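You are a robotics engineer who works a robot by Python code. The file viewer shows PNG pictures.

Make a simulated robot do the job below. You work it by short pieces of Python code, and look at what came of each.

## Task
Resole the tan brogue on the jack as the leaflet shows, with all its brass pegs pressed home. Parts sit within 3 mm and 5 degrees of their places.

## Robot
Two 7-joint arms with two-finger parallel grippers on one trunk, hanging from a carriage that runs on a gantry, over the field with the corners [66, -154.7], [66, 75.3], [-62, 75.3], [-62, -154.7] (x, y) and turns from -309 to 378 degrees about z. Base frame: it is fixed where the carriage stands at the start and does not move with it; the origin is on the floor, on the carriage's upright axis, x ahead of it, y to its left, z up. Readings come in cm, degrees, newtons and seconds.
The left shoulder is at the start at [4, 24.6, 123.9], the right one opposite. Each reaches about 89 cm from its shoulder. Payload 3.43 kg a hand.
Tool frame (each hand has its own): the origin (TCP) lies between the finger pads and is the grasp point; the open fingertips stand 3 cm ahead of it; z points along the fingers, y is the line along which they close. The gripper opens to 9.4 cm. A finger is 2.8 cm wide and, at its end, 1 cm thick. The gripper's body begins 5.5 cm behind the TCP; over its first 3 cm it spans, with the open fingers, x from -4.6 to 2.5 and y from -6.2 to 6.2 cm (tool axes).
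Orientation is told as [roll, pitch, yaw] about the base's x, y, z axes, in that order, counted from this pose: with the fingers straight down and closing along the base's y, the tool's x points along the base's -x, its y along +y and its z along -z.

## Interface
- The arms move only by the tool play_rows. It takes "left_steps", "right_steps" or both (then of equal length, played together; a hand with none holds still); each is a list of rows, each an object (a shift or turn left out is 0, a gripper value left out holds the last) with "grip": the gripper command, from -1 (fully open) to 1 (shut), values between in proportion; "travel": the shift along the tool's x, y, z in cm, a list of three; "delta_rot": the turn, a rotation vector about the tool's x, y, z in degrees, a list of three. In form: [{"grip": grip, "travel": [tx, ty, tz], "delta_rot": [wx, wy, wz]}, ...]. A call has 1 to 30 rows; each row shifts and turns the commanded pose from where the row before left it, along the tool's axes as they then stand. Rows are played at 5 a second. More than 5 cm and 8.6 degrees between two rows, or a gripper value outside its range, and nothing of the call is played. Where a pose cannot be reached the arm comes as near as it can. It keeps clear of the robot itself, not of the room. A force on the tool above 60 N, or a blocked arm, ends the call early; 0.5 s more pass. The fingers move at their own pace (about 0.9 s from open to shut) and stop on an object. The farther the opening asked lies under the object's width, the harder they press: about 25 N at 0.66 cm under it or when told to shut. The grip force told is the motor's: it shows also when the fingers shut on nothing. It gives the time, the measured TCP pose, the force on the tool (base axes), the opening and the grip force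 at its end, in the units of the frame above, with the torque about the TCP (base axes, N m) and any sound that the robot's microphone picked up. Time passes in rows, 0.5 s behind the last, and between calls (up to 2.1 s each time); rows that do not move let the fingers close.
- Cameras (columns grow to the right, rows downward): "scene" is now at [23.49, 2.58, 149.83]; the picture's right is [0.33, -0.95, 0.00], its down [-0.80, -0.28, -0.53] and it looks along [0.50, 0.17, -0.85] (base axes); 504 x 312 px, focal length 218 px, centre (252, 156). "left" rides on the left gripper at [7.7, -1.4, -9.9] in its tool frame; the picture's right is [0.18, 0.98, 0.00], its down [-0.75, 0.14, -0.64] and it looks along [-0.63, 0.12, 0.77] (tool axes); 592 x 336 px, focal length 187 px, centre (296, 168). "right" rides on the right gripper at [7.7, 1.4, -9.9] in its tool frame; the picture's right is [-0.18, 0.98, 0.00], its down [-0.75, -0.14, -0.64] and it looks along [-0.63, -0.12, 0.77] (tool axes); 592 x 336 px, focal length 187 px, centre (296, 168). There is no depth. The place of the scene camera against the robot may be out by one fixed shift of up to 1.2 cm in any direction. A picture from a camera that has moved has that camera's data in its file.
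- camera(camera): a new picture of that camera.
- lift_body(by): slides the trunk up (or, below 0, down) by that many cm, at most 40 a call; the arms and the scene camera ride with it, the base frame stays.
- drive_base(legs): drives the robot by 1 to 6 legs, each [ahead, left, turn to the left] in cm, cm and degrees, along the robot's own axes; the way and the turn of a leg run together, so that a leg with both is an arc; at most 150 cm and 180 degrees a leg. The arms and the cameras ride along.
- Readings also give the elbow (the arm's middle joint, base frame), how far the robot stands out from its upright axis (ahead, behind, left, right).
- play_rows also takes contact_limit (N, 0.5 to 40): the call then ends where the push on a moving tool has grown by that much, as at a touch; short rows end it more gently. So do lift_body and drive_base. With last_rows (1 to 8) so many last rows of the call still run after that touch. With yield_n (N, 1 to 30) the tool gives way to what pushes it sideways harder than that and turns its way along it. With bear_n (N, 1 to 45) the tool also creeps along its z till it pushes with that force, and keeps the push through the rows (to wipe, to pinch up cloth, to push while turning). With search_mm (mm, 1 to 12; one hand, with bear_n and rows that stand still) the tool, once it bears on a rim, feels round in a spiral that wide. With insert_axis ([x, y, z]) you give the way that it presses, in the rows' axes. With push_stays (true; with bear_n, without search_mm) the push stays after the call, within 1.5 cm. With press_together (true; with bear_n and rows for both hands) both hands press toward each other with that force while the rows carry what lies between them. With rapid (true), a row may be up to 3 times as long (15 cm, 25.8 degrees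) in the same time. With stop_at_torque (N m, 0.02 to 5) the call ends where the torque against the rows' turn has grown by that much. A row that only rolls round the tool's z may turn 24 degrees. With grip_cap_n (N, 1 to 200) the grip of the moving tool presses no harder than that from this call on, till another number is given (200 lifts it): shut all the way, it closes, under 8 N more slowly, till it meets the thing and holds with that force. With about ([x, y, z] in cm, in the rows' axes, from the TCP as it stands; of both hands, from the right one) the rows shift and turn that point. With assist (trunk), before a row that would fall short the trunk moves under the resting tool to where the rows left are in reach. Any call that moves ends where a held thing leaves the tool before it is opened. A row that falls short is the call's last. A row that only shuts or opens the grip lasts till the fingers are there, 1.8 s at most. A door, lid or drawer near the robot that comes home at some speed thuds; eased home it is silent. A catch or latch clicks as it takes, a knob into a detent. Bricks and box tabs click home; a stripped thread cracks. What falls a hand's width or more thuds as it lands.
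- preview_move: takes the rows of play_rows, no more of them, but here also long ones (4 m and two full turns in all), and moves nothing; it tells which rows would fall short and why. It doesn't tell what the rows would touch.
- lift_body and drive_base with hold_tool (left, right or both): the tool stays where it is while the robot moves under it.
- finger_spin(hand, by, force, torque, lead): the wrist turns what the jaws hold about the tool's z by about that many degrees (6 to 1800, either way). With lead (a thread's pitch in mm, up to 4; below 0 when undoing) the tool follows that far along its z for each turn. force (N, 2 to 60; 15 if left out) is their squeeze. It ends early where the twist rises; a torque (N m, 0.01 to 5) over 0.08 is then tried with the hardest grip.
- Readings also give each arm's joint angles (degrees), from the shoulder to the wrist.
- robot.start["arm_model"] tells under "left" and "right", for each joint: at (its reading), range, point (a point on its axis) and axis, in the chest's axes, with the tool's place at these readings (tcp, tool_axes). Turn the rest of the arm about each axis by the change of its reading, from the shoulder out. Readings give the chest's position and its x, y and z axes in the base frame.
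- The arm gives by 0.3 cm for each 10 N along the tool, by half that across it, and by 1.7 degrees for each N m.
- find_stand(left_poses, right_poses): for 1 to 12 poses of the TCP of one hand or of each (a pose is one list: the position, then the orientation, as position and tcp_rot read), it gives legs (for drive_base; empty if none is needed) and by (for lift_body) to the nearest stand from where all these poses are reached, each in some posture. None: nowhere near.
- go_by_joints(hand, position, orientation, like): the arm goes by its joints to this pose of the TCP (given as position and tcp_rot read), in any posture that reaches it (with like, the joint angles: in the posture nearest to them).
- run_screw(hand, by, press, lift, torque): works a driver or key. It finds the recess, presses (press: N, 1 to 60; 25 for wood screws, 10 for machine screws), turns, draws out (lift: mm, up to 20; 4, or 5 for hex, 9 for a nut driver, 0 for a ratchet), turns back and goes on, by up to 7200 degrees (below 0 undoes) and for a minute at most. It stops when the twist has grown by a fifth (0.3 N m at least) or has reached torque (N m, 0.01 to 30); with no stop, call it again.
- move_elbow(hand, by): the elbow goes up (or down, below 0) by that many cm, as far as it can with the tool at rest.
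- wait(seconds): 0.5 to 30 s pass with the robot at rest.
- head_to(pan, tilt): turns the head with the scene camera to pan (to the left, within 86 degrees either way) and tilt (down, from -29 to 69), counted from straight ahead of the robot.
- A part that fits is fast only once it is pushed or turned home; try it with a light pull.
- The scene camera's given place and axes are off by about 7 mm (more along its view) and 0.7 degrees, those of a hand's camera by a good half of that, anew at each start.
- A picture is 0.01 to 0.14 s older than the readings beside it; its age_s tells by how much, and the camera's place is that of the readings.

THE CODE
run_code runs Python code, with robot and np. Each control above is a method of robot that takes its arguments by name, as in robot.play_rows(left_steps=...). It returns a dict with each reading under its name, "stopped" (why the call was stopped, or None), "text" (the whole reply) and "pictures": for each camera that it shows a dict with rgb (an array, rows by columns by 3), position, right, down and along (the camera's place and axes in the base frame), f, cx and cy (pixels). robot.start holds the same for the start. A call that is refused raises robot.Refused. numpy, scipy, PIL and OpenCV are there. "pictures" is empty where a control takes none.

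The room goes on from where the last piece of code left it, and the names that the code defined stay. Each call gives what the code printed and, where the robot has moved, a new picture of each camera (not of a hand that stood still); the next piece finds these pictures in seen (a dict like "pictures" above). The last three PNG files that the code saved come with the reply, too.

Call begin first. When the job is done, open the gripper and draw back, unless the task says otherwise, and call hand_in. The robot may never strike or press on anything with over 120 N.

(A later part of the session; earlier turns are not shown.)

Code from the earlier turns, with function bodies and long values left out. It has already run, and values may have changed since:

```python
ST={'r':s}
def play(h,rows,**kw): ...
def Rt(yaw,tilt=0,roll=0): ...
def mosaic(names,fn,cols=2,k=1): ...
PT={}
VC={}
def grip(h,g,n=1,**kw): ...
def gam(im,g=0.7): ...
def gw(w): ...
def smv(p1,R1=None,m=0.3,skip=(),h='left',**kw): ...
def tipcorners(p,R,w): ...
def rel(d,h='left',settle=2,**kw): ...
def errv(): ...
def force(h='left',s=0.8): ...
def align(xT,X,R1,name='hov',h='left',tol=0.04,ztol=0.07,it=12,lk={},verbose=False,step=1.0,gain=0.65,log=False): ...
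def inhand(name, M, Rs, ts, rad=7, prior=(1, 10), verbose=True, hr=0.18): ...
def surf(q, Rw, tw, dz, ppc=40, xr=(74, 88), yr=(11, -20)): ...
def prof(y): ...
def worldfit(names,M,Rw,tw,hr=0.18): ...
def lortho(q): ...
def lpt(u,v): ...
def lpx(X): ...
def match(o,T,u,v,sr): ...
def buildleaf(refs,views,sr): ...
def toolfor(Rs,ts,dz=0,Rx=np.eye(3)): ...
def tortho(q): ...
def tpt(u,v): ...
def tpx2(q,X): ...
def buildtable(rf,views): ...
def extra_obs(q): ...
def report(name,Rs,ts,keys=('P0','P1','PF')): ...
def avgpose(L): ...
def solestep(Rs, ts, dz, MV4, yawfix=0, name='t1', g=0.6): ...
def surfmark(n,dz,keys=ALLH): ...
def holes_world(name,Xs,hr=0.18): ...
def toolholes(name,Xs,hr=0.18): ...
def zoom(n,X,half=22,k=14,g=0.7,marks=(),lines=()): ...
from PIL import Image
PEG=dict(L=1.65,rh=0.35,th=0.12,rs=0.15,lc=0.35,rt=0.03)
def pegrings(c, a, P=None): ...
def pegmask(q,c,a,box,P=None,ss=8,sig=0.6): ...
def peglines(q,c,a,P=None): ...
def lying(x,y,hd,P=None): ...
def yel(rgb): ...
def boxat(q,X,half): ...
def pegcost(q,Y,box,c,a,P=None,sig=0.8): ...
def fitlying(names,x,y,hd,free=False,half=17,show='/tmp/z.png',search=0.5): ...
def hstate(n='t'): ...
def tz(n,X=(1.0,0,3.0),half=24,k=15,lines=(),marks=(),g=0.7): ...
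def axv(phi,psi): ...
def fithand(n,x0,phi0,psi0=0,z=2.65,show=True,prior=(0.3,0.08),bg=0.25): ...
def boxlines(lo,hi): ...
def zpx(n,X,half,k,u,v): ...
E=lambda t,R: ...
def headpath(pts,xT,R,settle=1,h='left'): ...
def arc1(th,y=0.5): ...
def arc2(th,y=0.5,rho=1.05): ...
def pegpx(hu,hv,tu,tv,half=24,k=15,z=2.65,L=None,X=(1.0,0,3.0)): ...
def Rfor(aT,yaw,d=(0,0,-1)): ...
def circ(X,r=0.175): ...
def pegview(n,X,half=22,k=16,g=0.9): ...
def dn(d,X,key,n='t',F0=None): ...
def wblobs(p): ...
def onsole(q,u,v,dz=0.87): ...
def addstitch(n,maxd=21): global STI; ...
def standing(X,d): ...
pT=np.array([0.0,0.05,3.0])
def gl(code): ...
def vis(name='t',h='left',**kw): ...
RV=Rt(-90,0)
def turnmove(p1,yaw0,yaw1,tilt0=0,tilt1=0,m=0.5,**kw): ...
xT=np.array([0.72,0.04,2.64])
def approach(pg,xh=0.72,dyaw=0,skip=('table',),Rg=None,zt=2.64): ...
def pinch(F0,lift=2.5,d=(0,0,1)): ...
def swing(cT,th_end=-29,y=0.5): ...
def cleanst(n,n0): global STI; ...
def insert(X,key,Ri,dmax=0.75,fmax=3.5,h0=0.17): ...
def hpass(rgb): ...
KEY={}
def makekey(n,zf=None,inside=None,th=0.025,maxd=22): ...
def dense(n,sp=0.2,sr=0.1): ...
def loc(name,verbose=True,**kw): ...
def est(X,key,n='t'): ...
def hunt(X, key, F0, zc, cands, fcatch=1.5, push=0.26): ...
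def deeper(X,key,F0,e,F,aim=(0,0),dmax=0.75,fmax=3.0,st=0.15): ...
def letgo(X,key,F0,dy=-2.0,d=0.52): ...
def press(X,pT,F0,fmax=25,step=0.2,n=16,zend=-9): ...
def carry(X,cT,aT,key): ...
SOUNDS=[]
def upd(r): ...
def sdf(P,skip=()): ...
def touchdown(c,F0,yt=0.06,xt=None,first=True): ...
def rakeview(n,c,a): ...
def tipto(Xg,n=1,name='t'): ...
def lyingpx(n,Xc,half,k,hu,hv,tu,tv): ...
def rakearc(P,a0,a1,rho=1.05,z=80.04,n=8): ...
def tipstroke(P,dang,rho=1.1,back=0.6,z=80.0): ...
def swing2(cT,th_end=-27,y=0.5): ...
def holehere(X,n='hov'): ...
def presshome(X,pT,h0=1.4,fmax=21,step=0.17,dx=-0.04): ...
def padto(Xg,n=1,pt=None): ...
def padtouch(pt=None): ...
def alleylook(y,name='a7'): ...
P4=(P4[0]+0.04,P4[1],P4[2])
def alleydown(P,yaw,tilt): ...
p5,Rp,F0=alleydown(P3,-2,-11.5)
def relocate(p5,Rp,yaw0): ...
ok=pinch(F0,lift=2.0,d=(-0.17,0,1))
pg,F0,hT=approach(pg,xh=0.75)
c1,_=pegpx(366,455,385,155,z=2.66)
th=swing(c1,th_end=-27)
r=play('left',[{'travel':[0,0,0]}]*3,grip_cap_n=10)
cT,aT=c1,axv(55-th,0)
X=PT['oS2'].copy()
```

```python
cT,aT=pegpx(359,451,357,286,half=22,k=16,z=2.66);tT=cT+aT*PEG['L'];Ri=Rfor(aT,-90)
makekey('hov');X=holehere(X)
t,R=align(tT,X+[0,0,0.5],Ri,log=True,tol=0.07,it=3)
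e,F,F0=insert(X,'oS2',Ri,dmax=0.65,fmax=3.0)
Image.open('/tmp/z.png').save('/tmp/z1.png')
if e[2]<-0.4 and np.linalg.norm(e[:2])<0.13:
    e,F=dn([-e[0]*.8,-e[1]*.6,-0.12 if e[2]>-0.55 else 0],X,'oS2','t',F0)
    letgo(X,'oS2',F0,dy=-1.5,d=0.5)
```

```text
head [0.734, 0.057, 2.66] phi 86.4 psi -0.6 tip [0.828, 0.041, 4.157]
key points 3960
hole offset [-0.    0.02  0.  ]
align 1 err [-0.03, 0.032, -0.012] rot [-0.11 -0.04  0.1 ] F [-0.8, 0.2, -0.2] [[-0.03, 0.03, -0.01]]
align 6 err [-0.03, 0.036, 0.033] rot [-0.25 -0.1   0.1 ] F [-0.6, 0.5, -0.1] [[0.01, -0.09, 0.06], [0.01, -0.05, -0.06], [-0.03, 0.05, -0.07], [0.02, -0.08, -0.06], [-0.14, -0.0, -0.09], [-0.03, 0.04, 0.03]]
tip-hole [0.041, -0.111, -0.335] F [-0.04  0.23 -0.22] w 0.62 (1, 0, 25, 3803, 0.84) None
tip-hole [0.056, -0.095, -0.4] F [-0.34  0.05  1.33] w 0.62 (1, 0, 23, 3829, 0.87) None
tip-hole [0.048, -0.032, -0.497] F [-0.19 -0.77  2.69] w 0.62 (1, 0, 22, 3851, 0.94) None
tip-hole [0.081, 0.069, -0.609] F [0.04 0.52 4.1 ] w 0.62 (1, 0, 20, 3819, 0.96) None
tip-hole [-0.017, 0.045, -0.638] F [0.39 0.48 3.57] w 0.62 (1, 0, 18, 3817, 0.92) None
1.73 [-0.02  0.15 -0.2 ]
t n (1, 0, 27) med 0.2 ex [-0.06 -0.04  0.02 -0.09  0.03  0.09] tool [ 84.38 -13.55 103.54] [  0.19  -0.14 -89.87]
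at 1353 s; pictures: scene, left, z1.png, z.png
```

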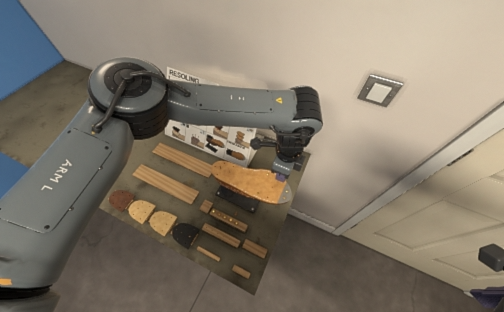

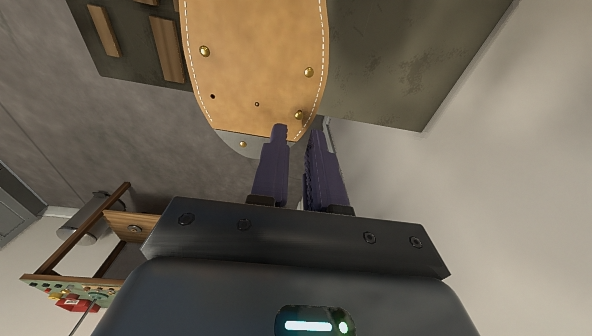

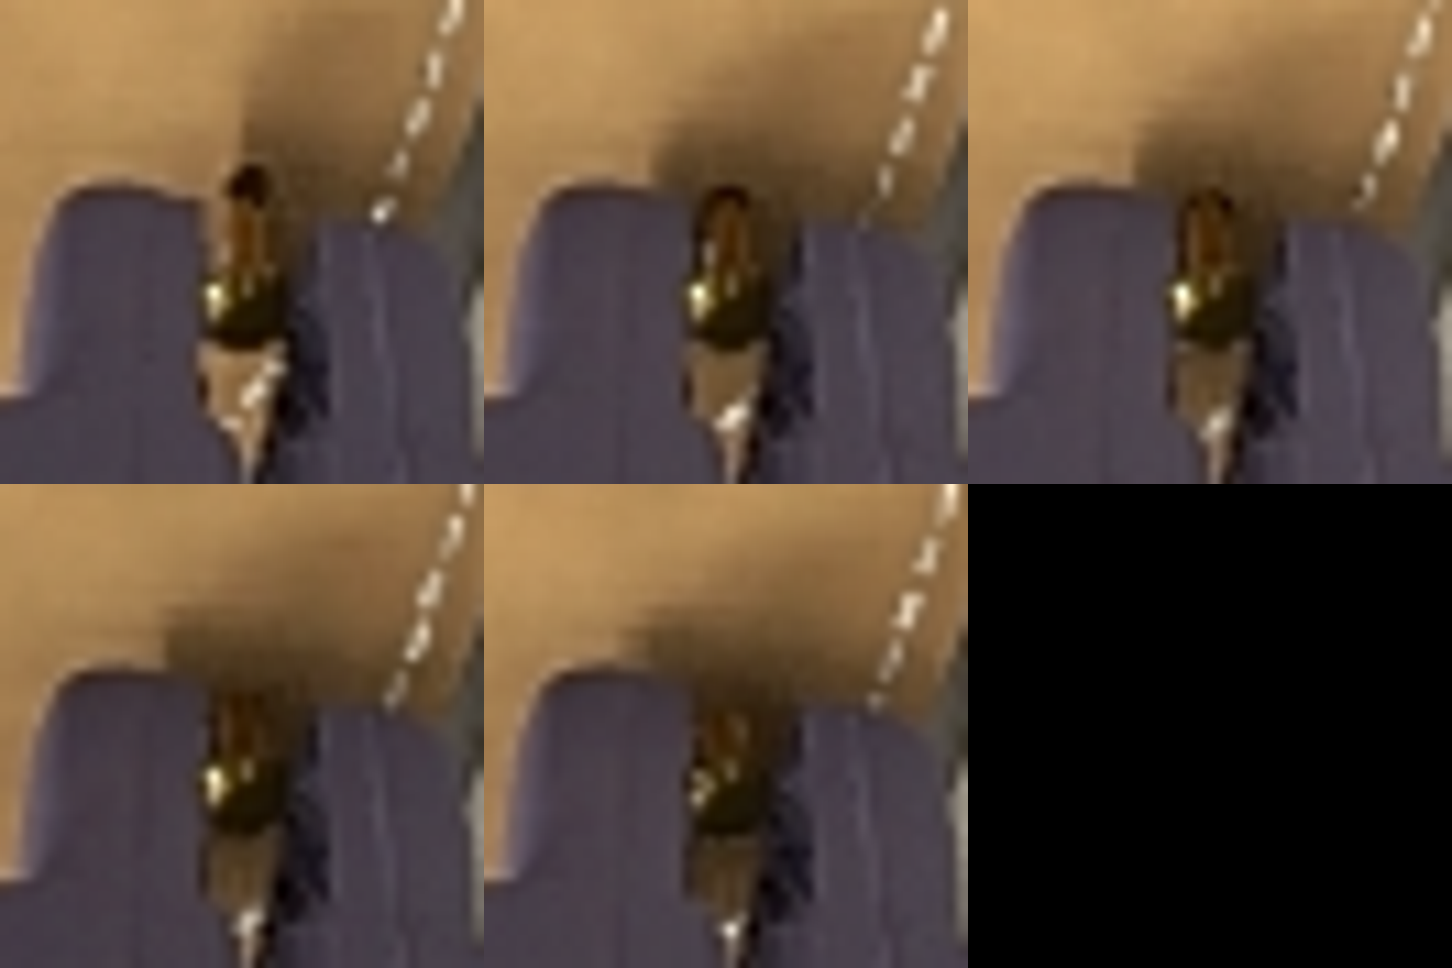

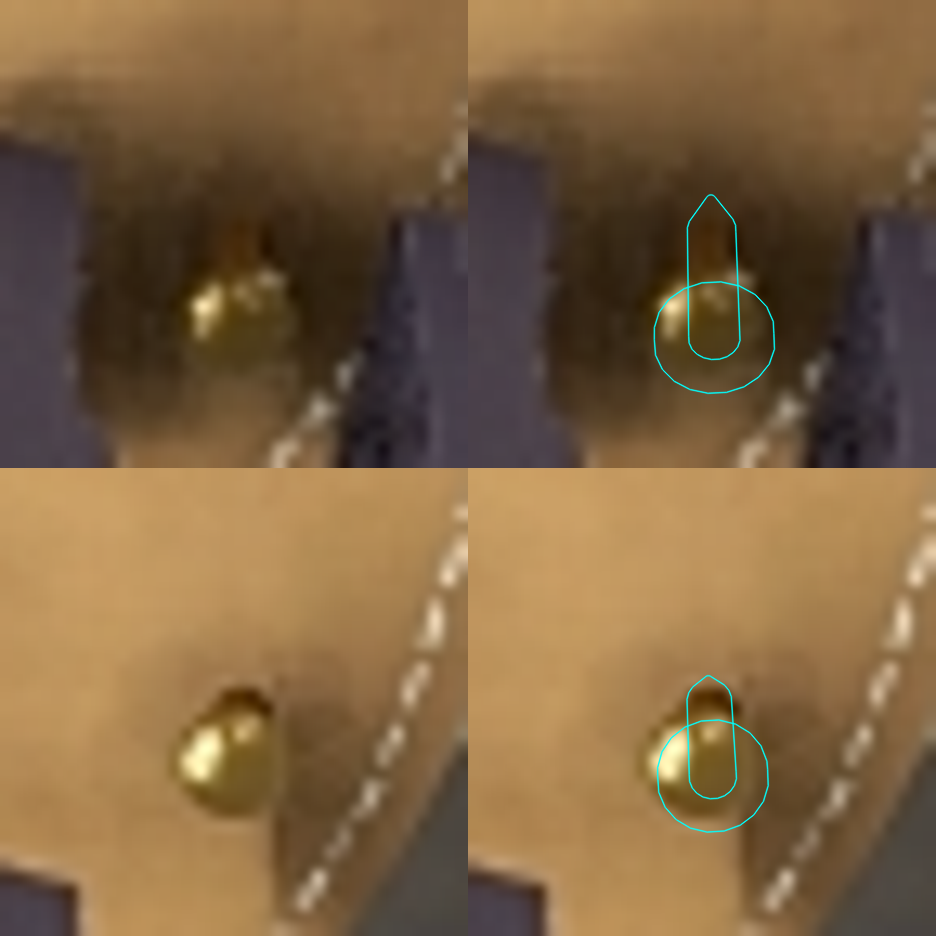

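```python
pT3=np.array([0.5,0.05,3.0])
presshome(X,pT3,h0=1.3,dx=-0.07)
smv(X+[0,-1.5,2.6]-RV@pT,RV,step=1.5,settle=2);vis('t')
mosaic([zoom('t',X,half=20,k=16,g=0.9,lines=peglines(VC['t'],*standing(X,1.44))[:1])[0]],'/tmp/z1.png',1)
KEY.clear()
smv([74,-8,106],Rt(-60,-10),step=3)
smv([68,-2,101],Rt(0,-12),step=3)
print(ST['r']["left joints allow a turn about the tool's z of"])
p5,Rp,F0=alleydown(P4,4,-12)
```

```text
align 2 err [0.03, 0.03, -0.071] rot [-0.2   0.02  0.06] F [-0.5, -0.4, -0.4] 
tips-hole [-0.04, 0.03, 1.12] F [0.2, -0.3, 0.1]  
tips-hole [-0.01, 0.02, 1.09] F [0.2, -0.4, 2.1]  
tips-hole [-0.01, -0.04, 1.05] F [0.7, -0.1, 4.6]  
tips-hole [-0.02, -0.06, 0.93] F [0.8, -0.6, 4.5]  
tips-hole [0.02, -0.03, 0.76] F [0.2, -0.8, 5.4]  
tips-hole [0.02, -0.03, 0.7] F [0.7, -1.1, 8.0]  
tips-hole [0.03, -0.03, 0.64] F [0.1, -1.0, 10.3]  
tips-hole [0.02, -0.05, 0.58] F [0.7, -0.9, 12.4]  
tips-hole [0.05, -0.05, 0.53] F [-0.8, -0.1, 14.2]  
  ** 1363.3 heard: snap
tips-hole [0.04, -0.05, 0.21] F [-0.7, -0.9, 10.9]  ['heard: snap']
tips-hole [0.03, -0.05, 0.11] F [-0.2, -1.7, 12.6]  
tips-hole [0.03, -0.06, 0.1] F [-2.0, -0.7, 15.8]  
tips-hole [0.04, -0.06, 0.1] F [-3.2, -0.0, 21.0]  
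tips-hole [0.04, -0.07, 0.09] F [-5.2, -0.3, 25.6]  
[350.0, 0.0]
[(1.17, 'body', 'shoe'), (0.37, 'body', 'shoe'), (0.16, 'body', 'shoe'), (0.01, 'body', 'shoe'), (0.07, 'body', 'shoe'), (0.1, 'body', 'shoe')]
(1, 0, 0) head in tool [0.87 0.08 5.24] F [-0.1   0.12 -0.29]
Traceback (most recent call last):
  File "code209", line 10, in <module>
    p5,Rp,F0=alleydown(P4,4,-12)
             ~~~~~~~~~^^^^^^^^^^
  File "code204", line 11, in alleydown
    safe(p_,Rp,None,0.15,('table',));r=mv('left',p_,Rp,step=0.5,quiet=True,contact_limit=2.5)
    ~~~~^^^^^^^^^^^^^^^^^^^^^^^^^^^^
  File "code38", line 24, in safe
    if c[0][0]<m: raise Short(str(c))
                  ^^^^^^^^^^^^^^^^^^^
Short: [(0.01, 'body', 'shoe'), (0.98, 'fingers', 'lrack'), (1.26, 'fingers', 'jack'), (1.5, 'fingers', 'lpegs')]
at 1378 s; pictures: scene, left, z1.png
```

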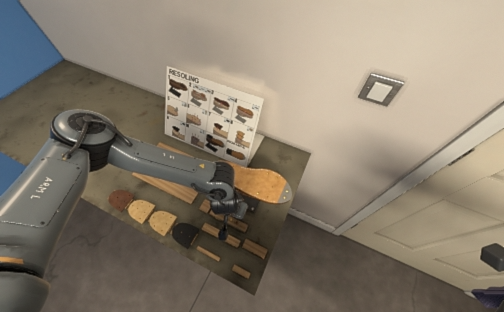

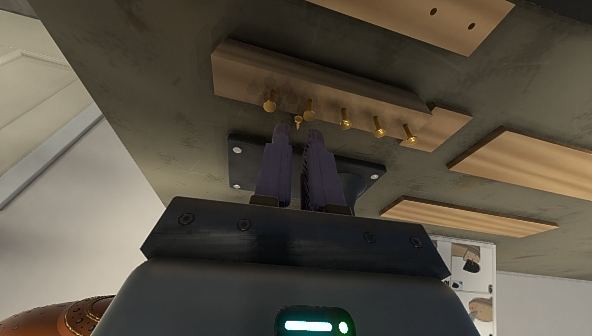

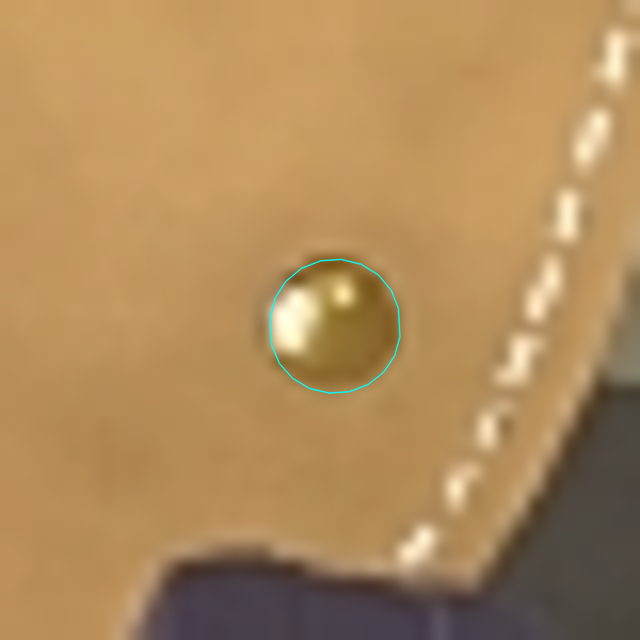

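```python
rel([-0.6,0,2.0],n=2)
p5,Rp,F0=alleydown(P4,3,-14)
```

```text
[(1.53, 'body', 'shoe'), (0.75, 'body', 'shoe'), (0.51, 'body', 'shoe'), (0.36, 'body', 'shoe'), (0.41, 'body', 'shoe'), (0.46, 'body', 'shoe')]
(0, 0, 0) head in tool [1.04 0.12 5.46] F [ 0.29 -0.16  0.28]
(1, 0, 0) head in tool [1.18 0.07 3.6 ] F [ 0.1   0.25 -0.12]
(2, 0, 0) head in tool [1.02 0.08 3.14] F [-0.11 -0.15 -0.35]
tip z 80.411 head [1.03 0.08 3.14] F [-0.4  -0.25 -0.2 ] (2, 0, 0)
tip z 79.984 head [ 0.8  -0.01  2.76] F [-0.04 -0.03  1.17] (2, 0, 0)
at 1389 s; pictures: scene, left, z.png
```

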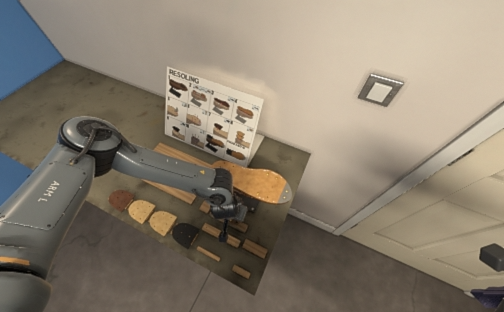

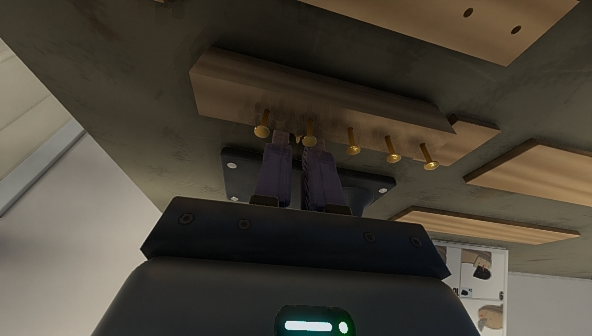

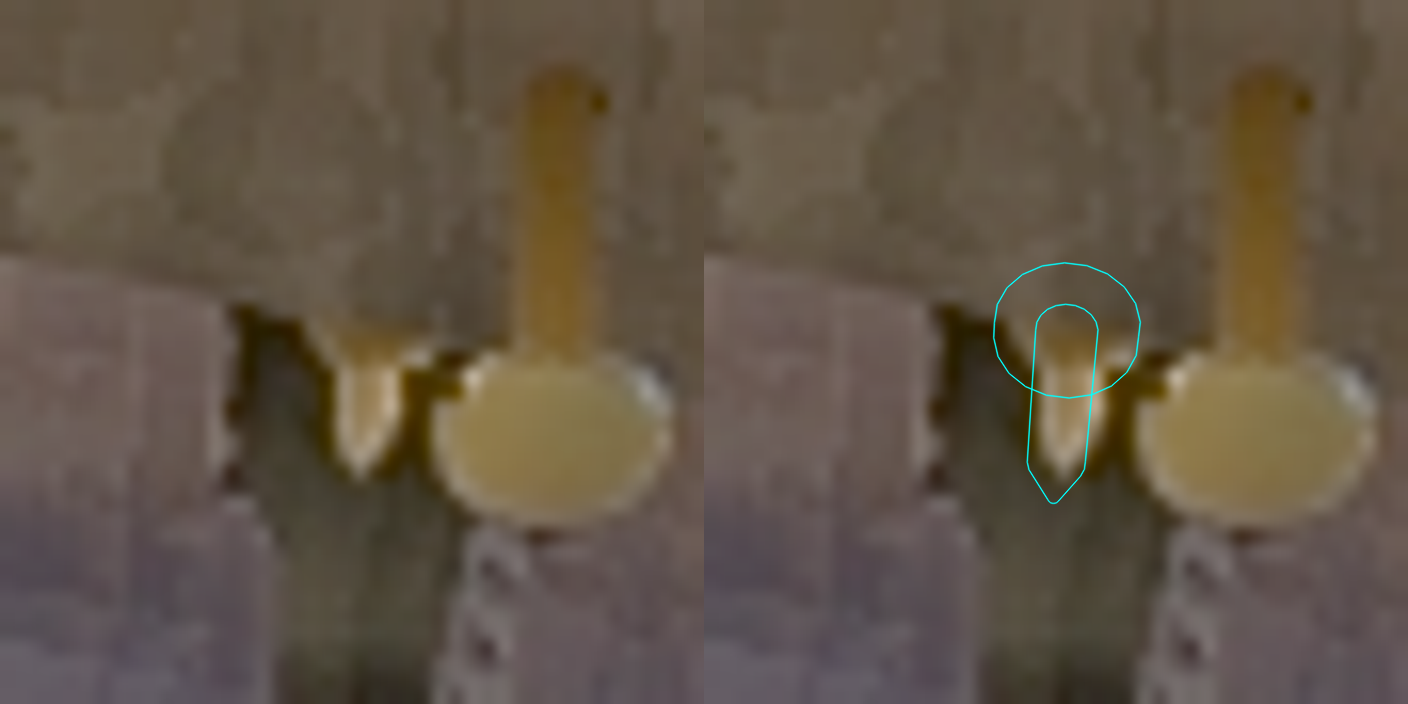

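```python
ok=pinch(F0,lift=2.0,d=(-0.22,0,1))
if ok and ST['r']['left_grip_width']>0.5: pg=relocate(p5,Rp,3)
```

```text
0.58 13.4 None
0.65 5.5 None
Traceback (most recent call last):
  File "code211", line 3, in <module>
    if ok and ST['r']['left_grip_width']>0.5: pg=relocate(p5,Rp,3)
                                                 ~~~~~~~~^^^^^^^^^
  File "code205", line 5, in relocate
    smv([62,-5,95],Rt(yaw0,-10),step=2.5)
    ~~~^^^^^^^^^^^^^^^^^^^^^^^^^^^^^^^^^^
  File "code38", line 27, in smv
    R1=CMD[h][1] if R1 is None else R1;safe(p1,R1,None,m,skip,h);kw.setdefault('quiet',True);return mv(h,p1,R1,**kw)
                                                                                                    ~~^^^^^^^^^^^^^^
  File "code21", line 17, in mv
    if 'every row is in reach' not in t: raise Short(t)
                                         ^^^^^^^^^^^^^^
Short: left hand would fall short: row 4 (row 4: joint 5, 7 at its end (1 is at the shoulder); short by 2.2 cm and 1.0 degrees; another posture of the arm reaches the last pose; with assist the robot looks for a place from which the rows are in reach)
at 1394 s; pictures: scene, left, z.png
```

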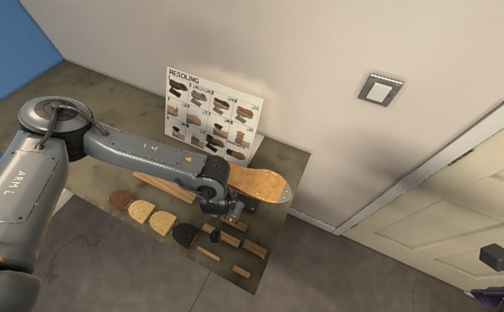

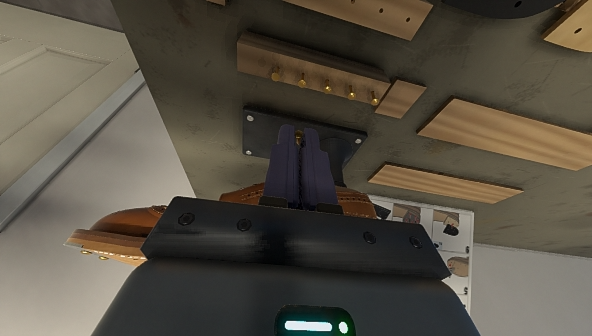

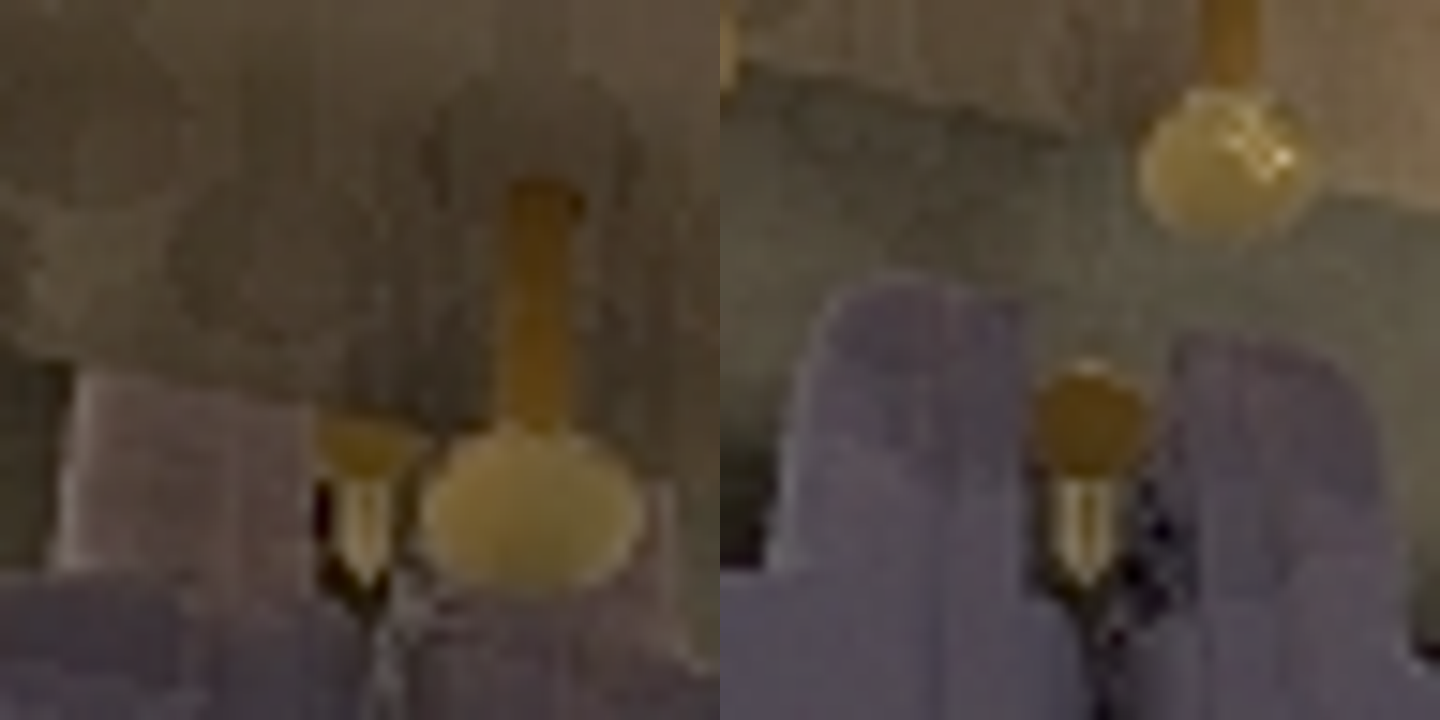

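```python
c1=np.array([0.88,0.06,2.75])
smv([63,-5,95],Rt(-25,-10),step=2.5)
turnmove([58.5,-7.3,92],-25,-180,-10,-13)
Rd=Rt(-185,-13.5);Xd=np.array([59.2,-7.3,80.355])
smv(Xd+[0,0,2.5]-Rd@c1,Rd,step=2,settle=2);vis('t')
align(c1,Xd+[0,0,0.7],Rd,tol=0.15,ztol=0.12,it=3);F0=force(s=0.5)
for i in range(6):
    t,R=vis('t',sync=False);z=min(p[2] for p in tipcorners(t,R,0.7));F=force(s=0.5)-F0;print('tip z %.3f'%z,F,ST['r']['left_grip_width'])
    if F[2]>0.8 or z<80.09: break
    rel([0,0,-max(0.06,min(0.4,z-80.05))],n=1)
H_=t+R@c1;im0=tz('t')
r=grip('left',gw(1.2));force(s=1.0);vis('t0',sync=True)
rel([0,0,3],n=4);grip('left',gw(1.5))
smv([59.5,-7.3,90],Rt(-175,0),step=2.5);turnmove([60,-7.3,90],-175,-5,0,0)
pg=(H_[0],H_[1],180);c,a_=lying(*pg)
smv(c+[0,0,3.5]-Rt(-5,0)@xT,Rt(-5,0),step=2,settle=3);vis('t',verbose=True)
mosaic([im0,tz('t0')],'/tmp/z1.png',2)
pg=fitlying(['t'],*pg,show='/tmp/z2.png')
```

```text
align 1 err [-0.085, 0.001, 0.095] rot [0.01 0.22 0.03] F [0.3, 0.6, 0.6] 
tip z 80.801 [ 0.47 -0.71 -0.11] 0.64
tip z 80.392 [ 0.45 -0.25 -0.1 ] 0.64
tip z 80.097 [ 0.18 -0.09 -0.23] 0.64
tip z 80.064 [-0.07 -0.22  2.2 ] 0.64
t n (12, 0, 0) med 0.14 ex [-0.02 -0.04 -0.04 -0.1   0.06 -0.02] tool [59.87 -7.39 86.37] [-0.32  0.18 -4.94]
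peg head [59.174, -7.195, 80.355] hd 185.8 [] cost 0.167
at 1423 s; pictures: scene, left, z1.png, z2.png
```

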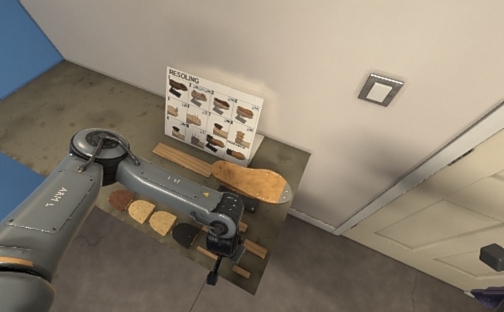

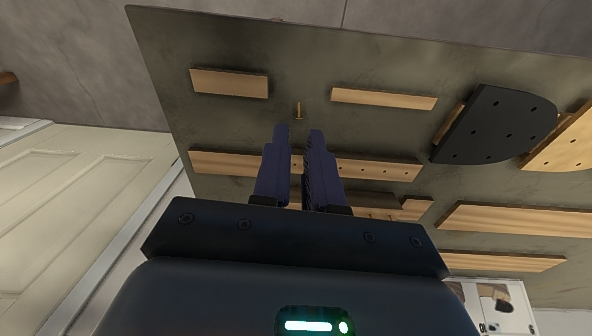

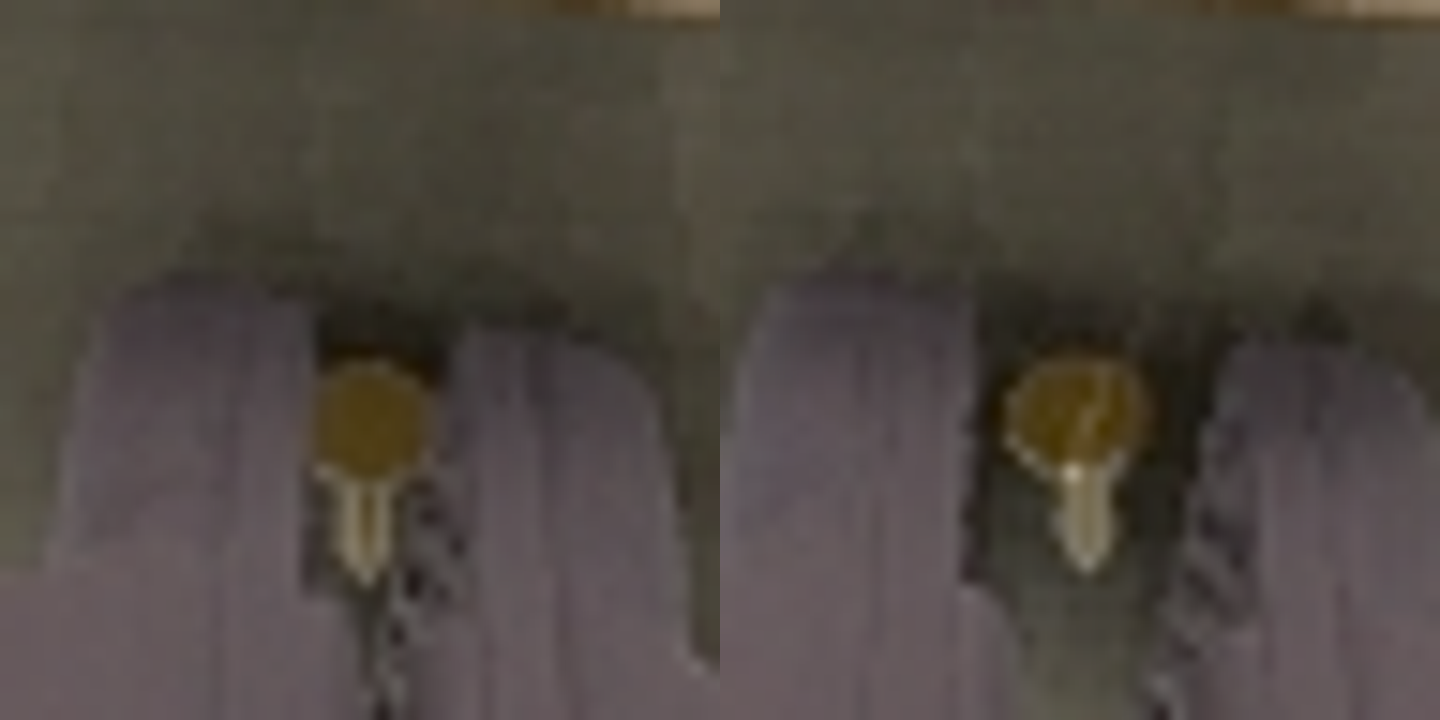

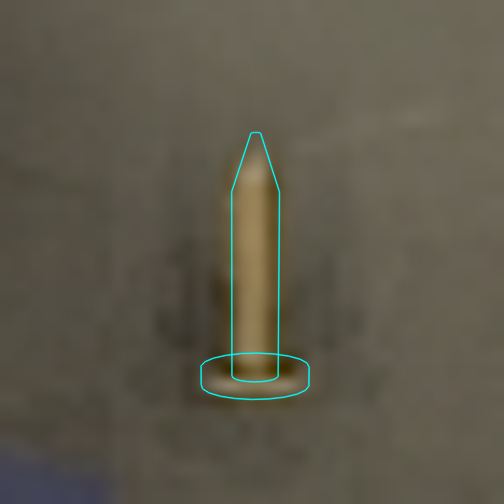

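```python
pg,F0,hT=approach(pg,xh=0.75,dyaw=-1)
Image.open('/tmp/z.png').save('/tmp/z1.png')
if abs(hT[1]-0.04)<0.12 and 0.55<hT[0]<1.0 and hT[2]<2.73: print(pinch(F0))
```

```text
[(0.86, 'fingers', 'srack'), (1.29, 'fingers', 'blkS'), (1.38, 'fingers', 'blkH'), (2.13, 'fingers', 'blkF')]
align 2 err [-0.021, -0.055, -0.035] rot [-0.18 -0.19  0.19] F [0.3, -0.4, -0.7] 
peg head [59.202, -7.109, 80.355] hd 188.8 [] cost 0.259
align 1 err [0.03, 0.022, 0.048] rot [-0.15 -0.2   0.16] F [-0.2, 0.4, -0.1] 
tip z 80.103 head [ 0.95 -0.01  2.75] F [ 0.42  0.09 -0.32]
tip z 79.990 head [0.96 0.02 2.64] F [ 0.34  0.43 -0.57]
0.64 3.9 None
0.63 6.8 None
True
at 1433 s; pictures: scene, left, z1.png, z.png
```

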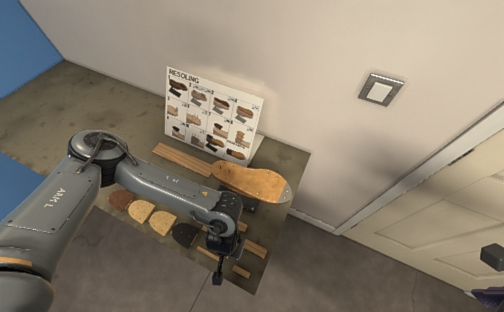

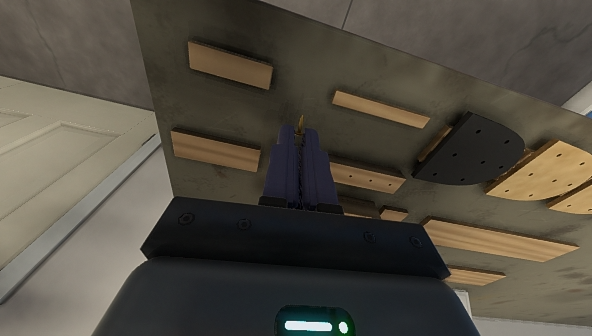

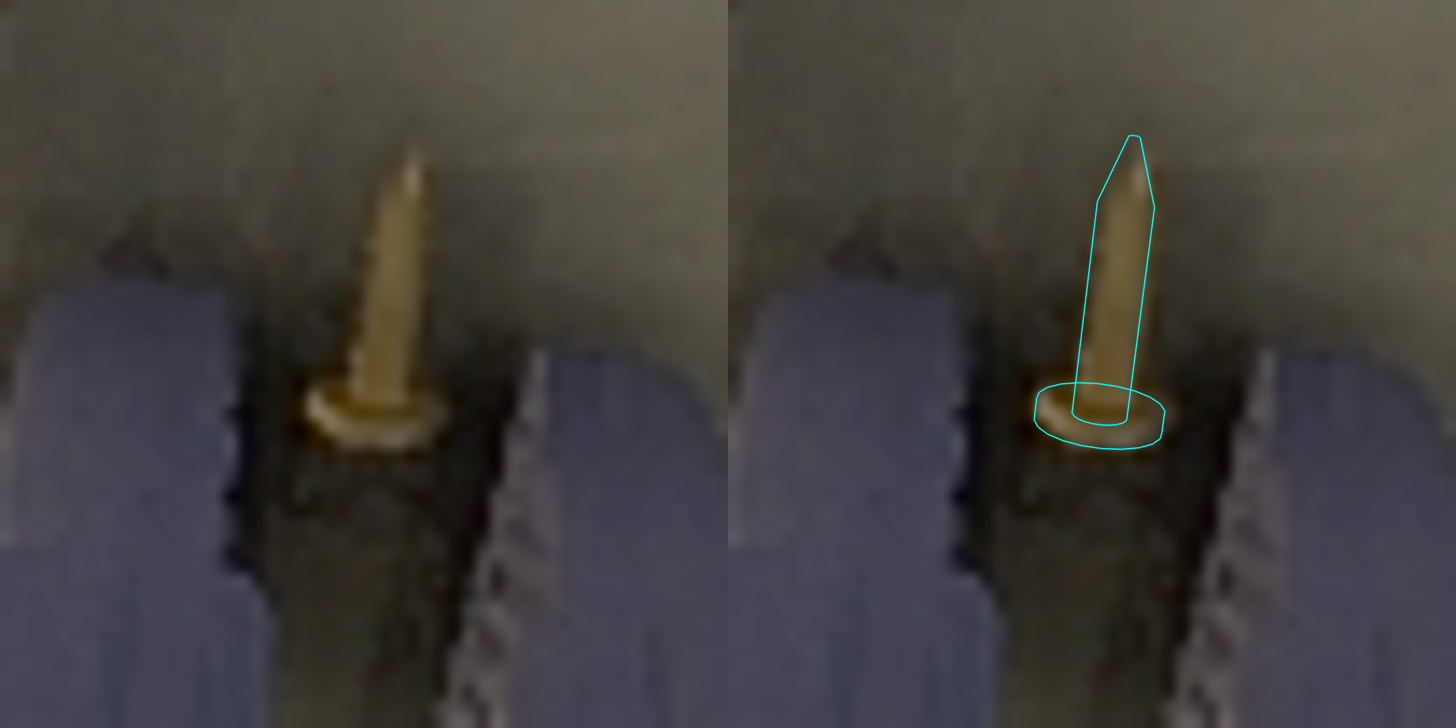

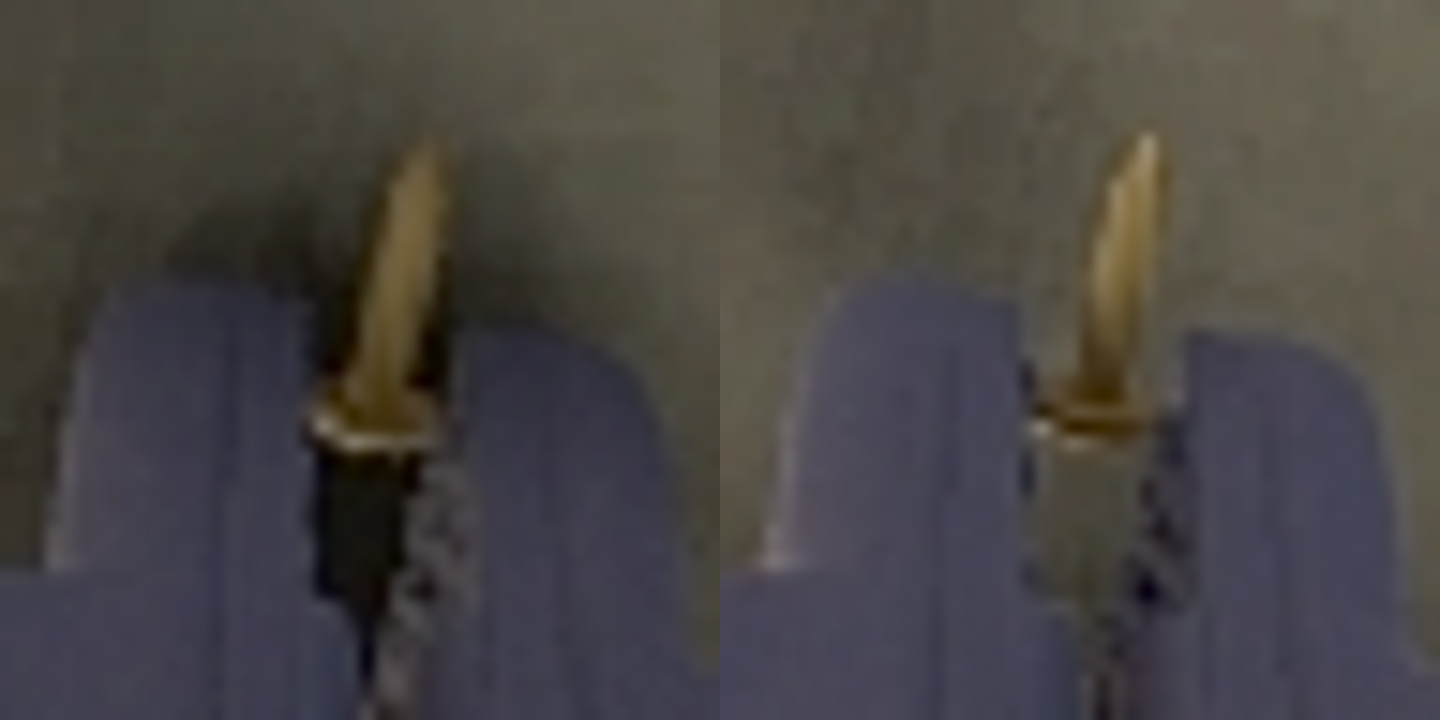

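```python
c1,_=pegpx(374,416,432,125,z=2.67)
smv([60,-3,89],Rt(-3,-15),step=2)
th=swing(c1,th_end=-27)
r=play('left',[{'travel':[0,0,0]}]*3,grip_cap_n=10);print(r['left_grip_width'],r['left_grasp_force'])
cT,aT=c1,axv(55-th,0);tT=cT+aT*PEG['L']
X=PT['oS3'].copy()
import os;os.remove('/tmp/z1.png')
carry(X,cT,aT,'oS3')
```

```text
head [0.944, 0.055, 2.67] phi 38.5 psi 3.1 tip [2.117, 0.137, 3.601]
align 2 err [-0.065, -0.026, 0.023] rot [-0.09  0.06  0.03] F [-0.5, 0.2, 0.2] 
head [57.74  0.5  81.74] theta 21.7 w 0.63 F [0.02 0.42 0.59]
head [57.03  0.48 81.9 ] theta -16.4 w 0.63 F [0.47 1.04 0.67]
head [56.83  0.5  81.75] theta -30.0 w 0.63 F [ 0.26 -0.19  0.61]
0.62 9.8
t1 n (1, 0, 40) med 0.19 ex [-0.04 -0.01 -0.07 -0.06  0.04 -0.09] tool [ 77.07 -13.   105.05] [ -0.18  -5.19 -89.85]
align 1 err [-0.011, -0.045, -0.0] rot [-0.16  0.21  0.17] F [-0.4, 1.1, -0.2] [[-0.01, -0.05, -0.0]]
(1, 0, 33) 0.62
at 1454 s; pictures: scene, left, z.png
```

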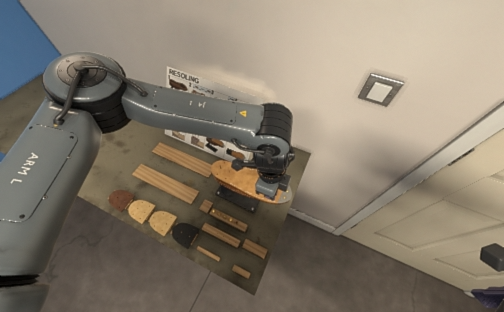

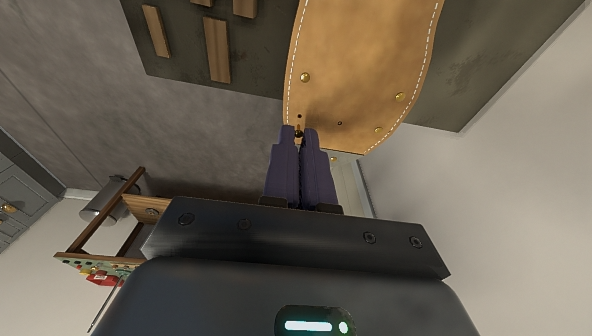

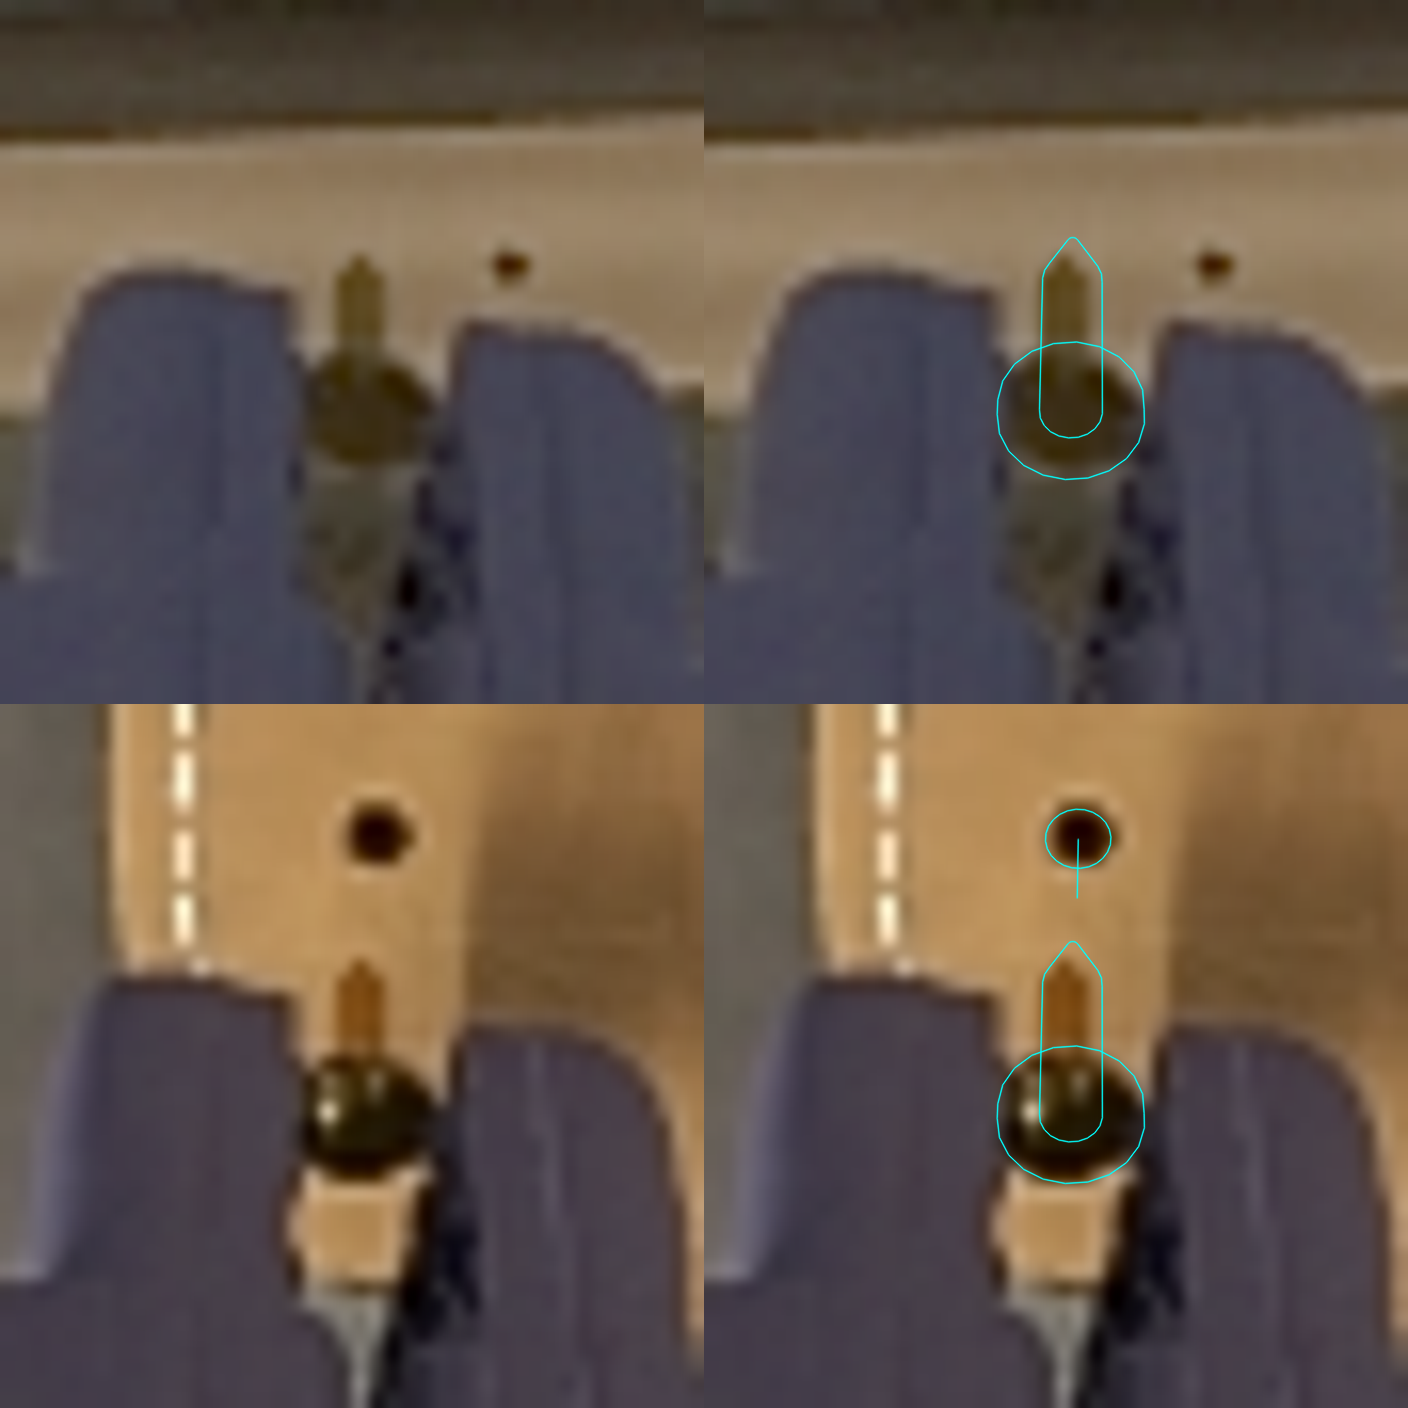

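```python
cT,aT=pegpx(366,411,360,247,half=22,k=16,z=2.67);tT=cT+aT*PEG['L'];Ri=Rfor(aT,-90)
makekey('hov');X=holehere(X)
t,R=align(tT,X+[0,0,0.5],Ri,log=True,tol=0.07,it=3)
e,F,F0=insert(X,'oS3',Ri,dmax=0.65,fmax=3.0)
if e[2]<-0.4 and np.linalg.norm(e[:2])<0.13:
    e,F=dn([-e[0]*.8,-e[1]*.6,-0.12 if e[2]>-0.55 else 0],X,'oS3','t',F0)
    letgo(X,'oS3',F0,dy=-1.5,d=0.5)
```

```text
head [0.947, 0.05, 2.67] phi 86.4 psi -1.3 tip [1.042, 0.016, 4.167]
key points 4154
hole offset [0.01 0.02 0.  ]
align 1 err [-0.031, 0.048, 0.055] rot [-0.26 -0.04  0.06] F [0.5, 0.1, -0.1] [[-0.03, 0.05, 0.06]]
align 2 err [0.032, -0.017, -0.059] rot [-0.22 -0.09  0.11] F [-0.2, 1.1, 0.5] [[0.1, 0.05, 0.01], [0.03, -0.02, -0.06]]
tip-hole [-0.101, 0.042, -0.192] F [-0.18  0.12 -0.35] w 0.62 (0, 0, 9, 3913, 0.66) None
tip-hole [-0.034, 0.015, -0.455] F [ 0.34  0.29 -0.16] w 0.62 (0, 0, 29, 3904, 0.7) None
tip-hole [-0.02, 0.015, -0.531] F [-0.46  0.16  2.19] w 0.62 (0, 0, 34, 3901, 0.71) None
tip-hole [0.034, 0.017, -0.581] F [-0.35  0.29  4.28] w 0.62 (0, 0, 19, 3892, 0.72) None
tip-hole [0.076, 0.014, -0.61] F [-0.3   0.38  4.77] w 0.62 (0, 0, 10, 3894, 0.73) None
1.69 [ 0.04  0.07 -0.32]
t n (1, 0, 37) med 0.22 ex [-0.   -0.13 -0.04 -0.04  0.05 -0.03] tool [ 76.96 -13.51 103.34] [  0.11  -0.01 -90.3 ]
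at 1467 s; pictures: scene, left, z.png
```

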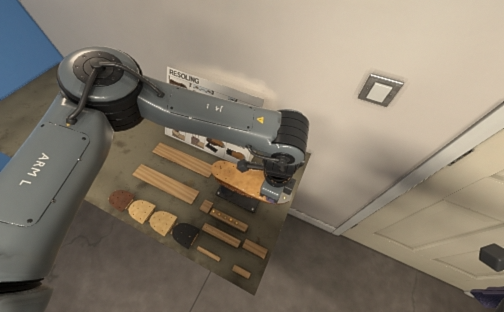

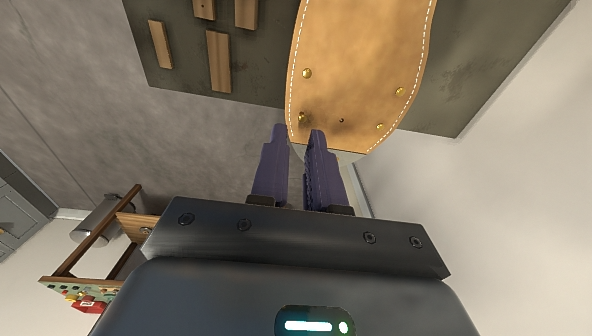

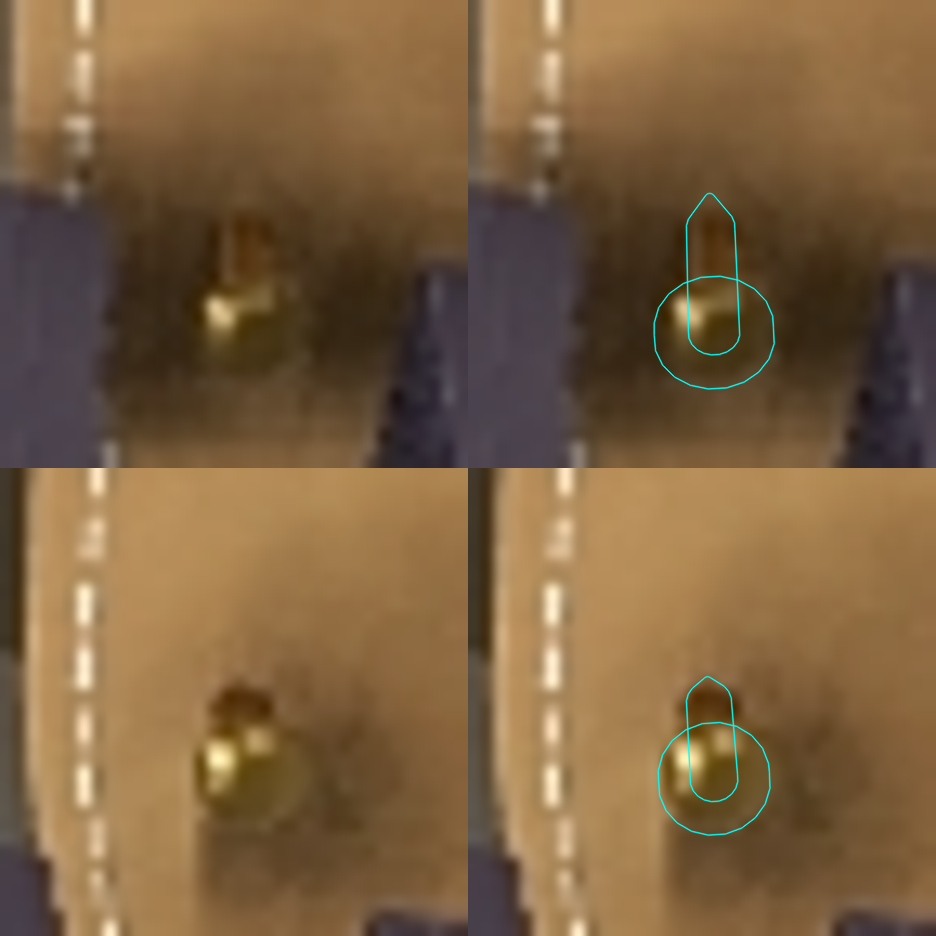

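```python
presshome(X,pT3,h0=1.3,dx=-0.03)
KEY.clear()
smv(np.array([80.7,-17,102.5])-Rt(-90,-10)@pT,Rt(-90,-10),step=2,settle=2);vis('f1',verbose=True)
im,_,_=surf(VC['f1'],np.eye(3),np.zeros(3),0.95,ppc=80,xr=(74.5,87),yr=(-5,-19.5))
mosaic([gam(im,0.9)],'/tmp/z.png',1);print(SOUNDS)
```

```text
align 1 err [0.047, -0.038, 0.036] rot [-0.03  0.06 -0.23] F [-0.3, 0.5, 0.1] 
tips-hole [0.06, -0.12, 1.22] F [-0.3, 0.3, 0.2]  
tips-hole [0.01, -0.04, 1.08] F [-0.0, 0.2, 1.9]  
tips-hole [0.04, -0.04, 0.95] F [-0.1, -0.3, 3.5]  
tips-hole [0.06, -0.03, 0.83] F [-0.5, -0.5, 4.4]  
tips-hole [0.06, -0.04, 0.76] F [-1.2, 0.8, 6.7]  
tips-hole [0.06, -0.05, 0.64] F [-2.4, -0.2, 10.1]  
tips-hole [0.08, -0.06, 0.56] F [-3.5, 0.1, 13.7]  
  ** 1475.8 heard: snap
tips-hole [0.01, -0.07, 0.28] F [-2.7, 1.1, 11.0]  ['heard: snap']
tips-hole [0.02, -0.06, 0.2] F [-4.2, -0.2, 11.5]  
tips-hole [0.01, -0.06, 0.15] F [-4.7, 0.4, 15.0]  
tips-hole [0.01, -0.06, 0.14] F [-3.9, 0.1, 17.2]  
tips-hole [0.01, -0.06, 0.13] F [-5.8, -0.2, 21.7]  
f1 n (0, 0, 15) med 0.23 ex [-0.01 -0.06  0.02 -0.1  -0.01 -0.13] tool [ 80.71 -16.64 105.43] [ -0.34  -9.95 -89.9 ]
[(1178.2, 'heard: snap'), (1363.3, 'heard: snap'), (1475.8, 'heard: snap')]
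at 1481 s; pictures: scene, left, z.png
```

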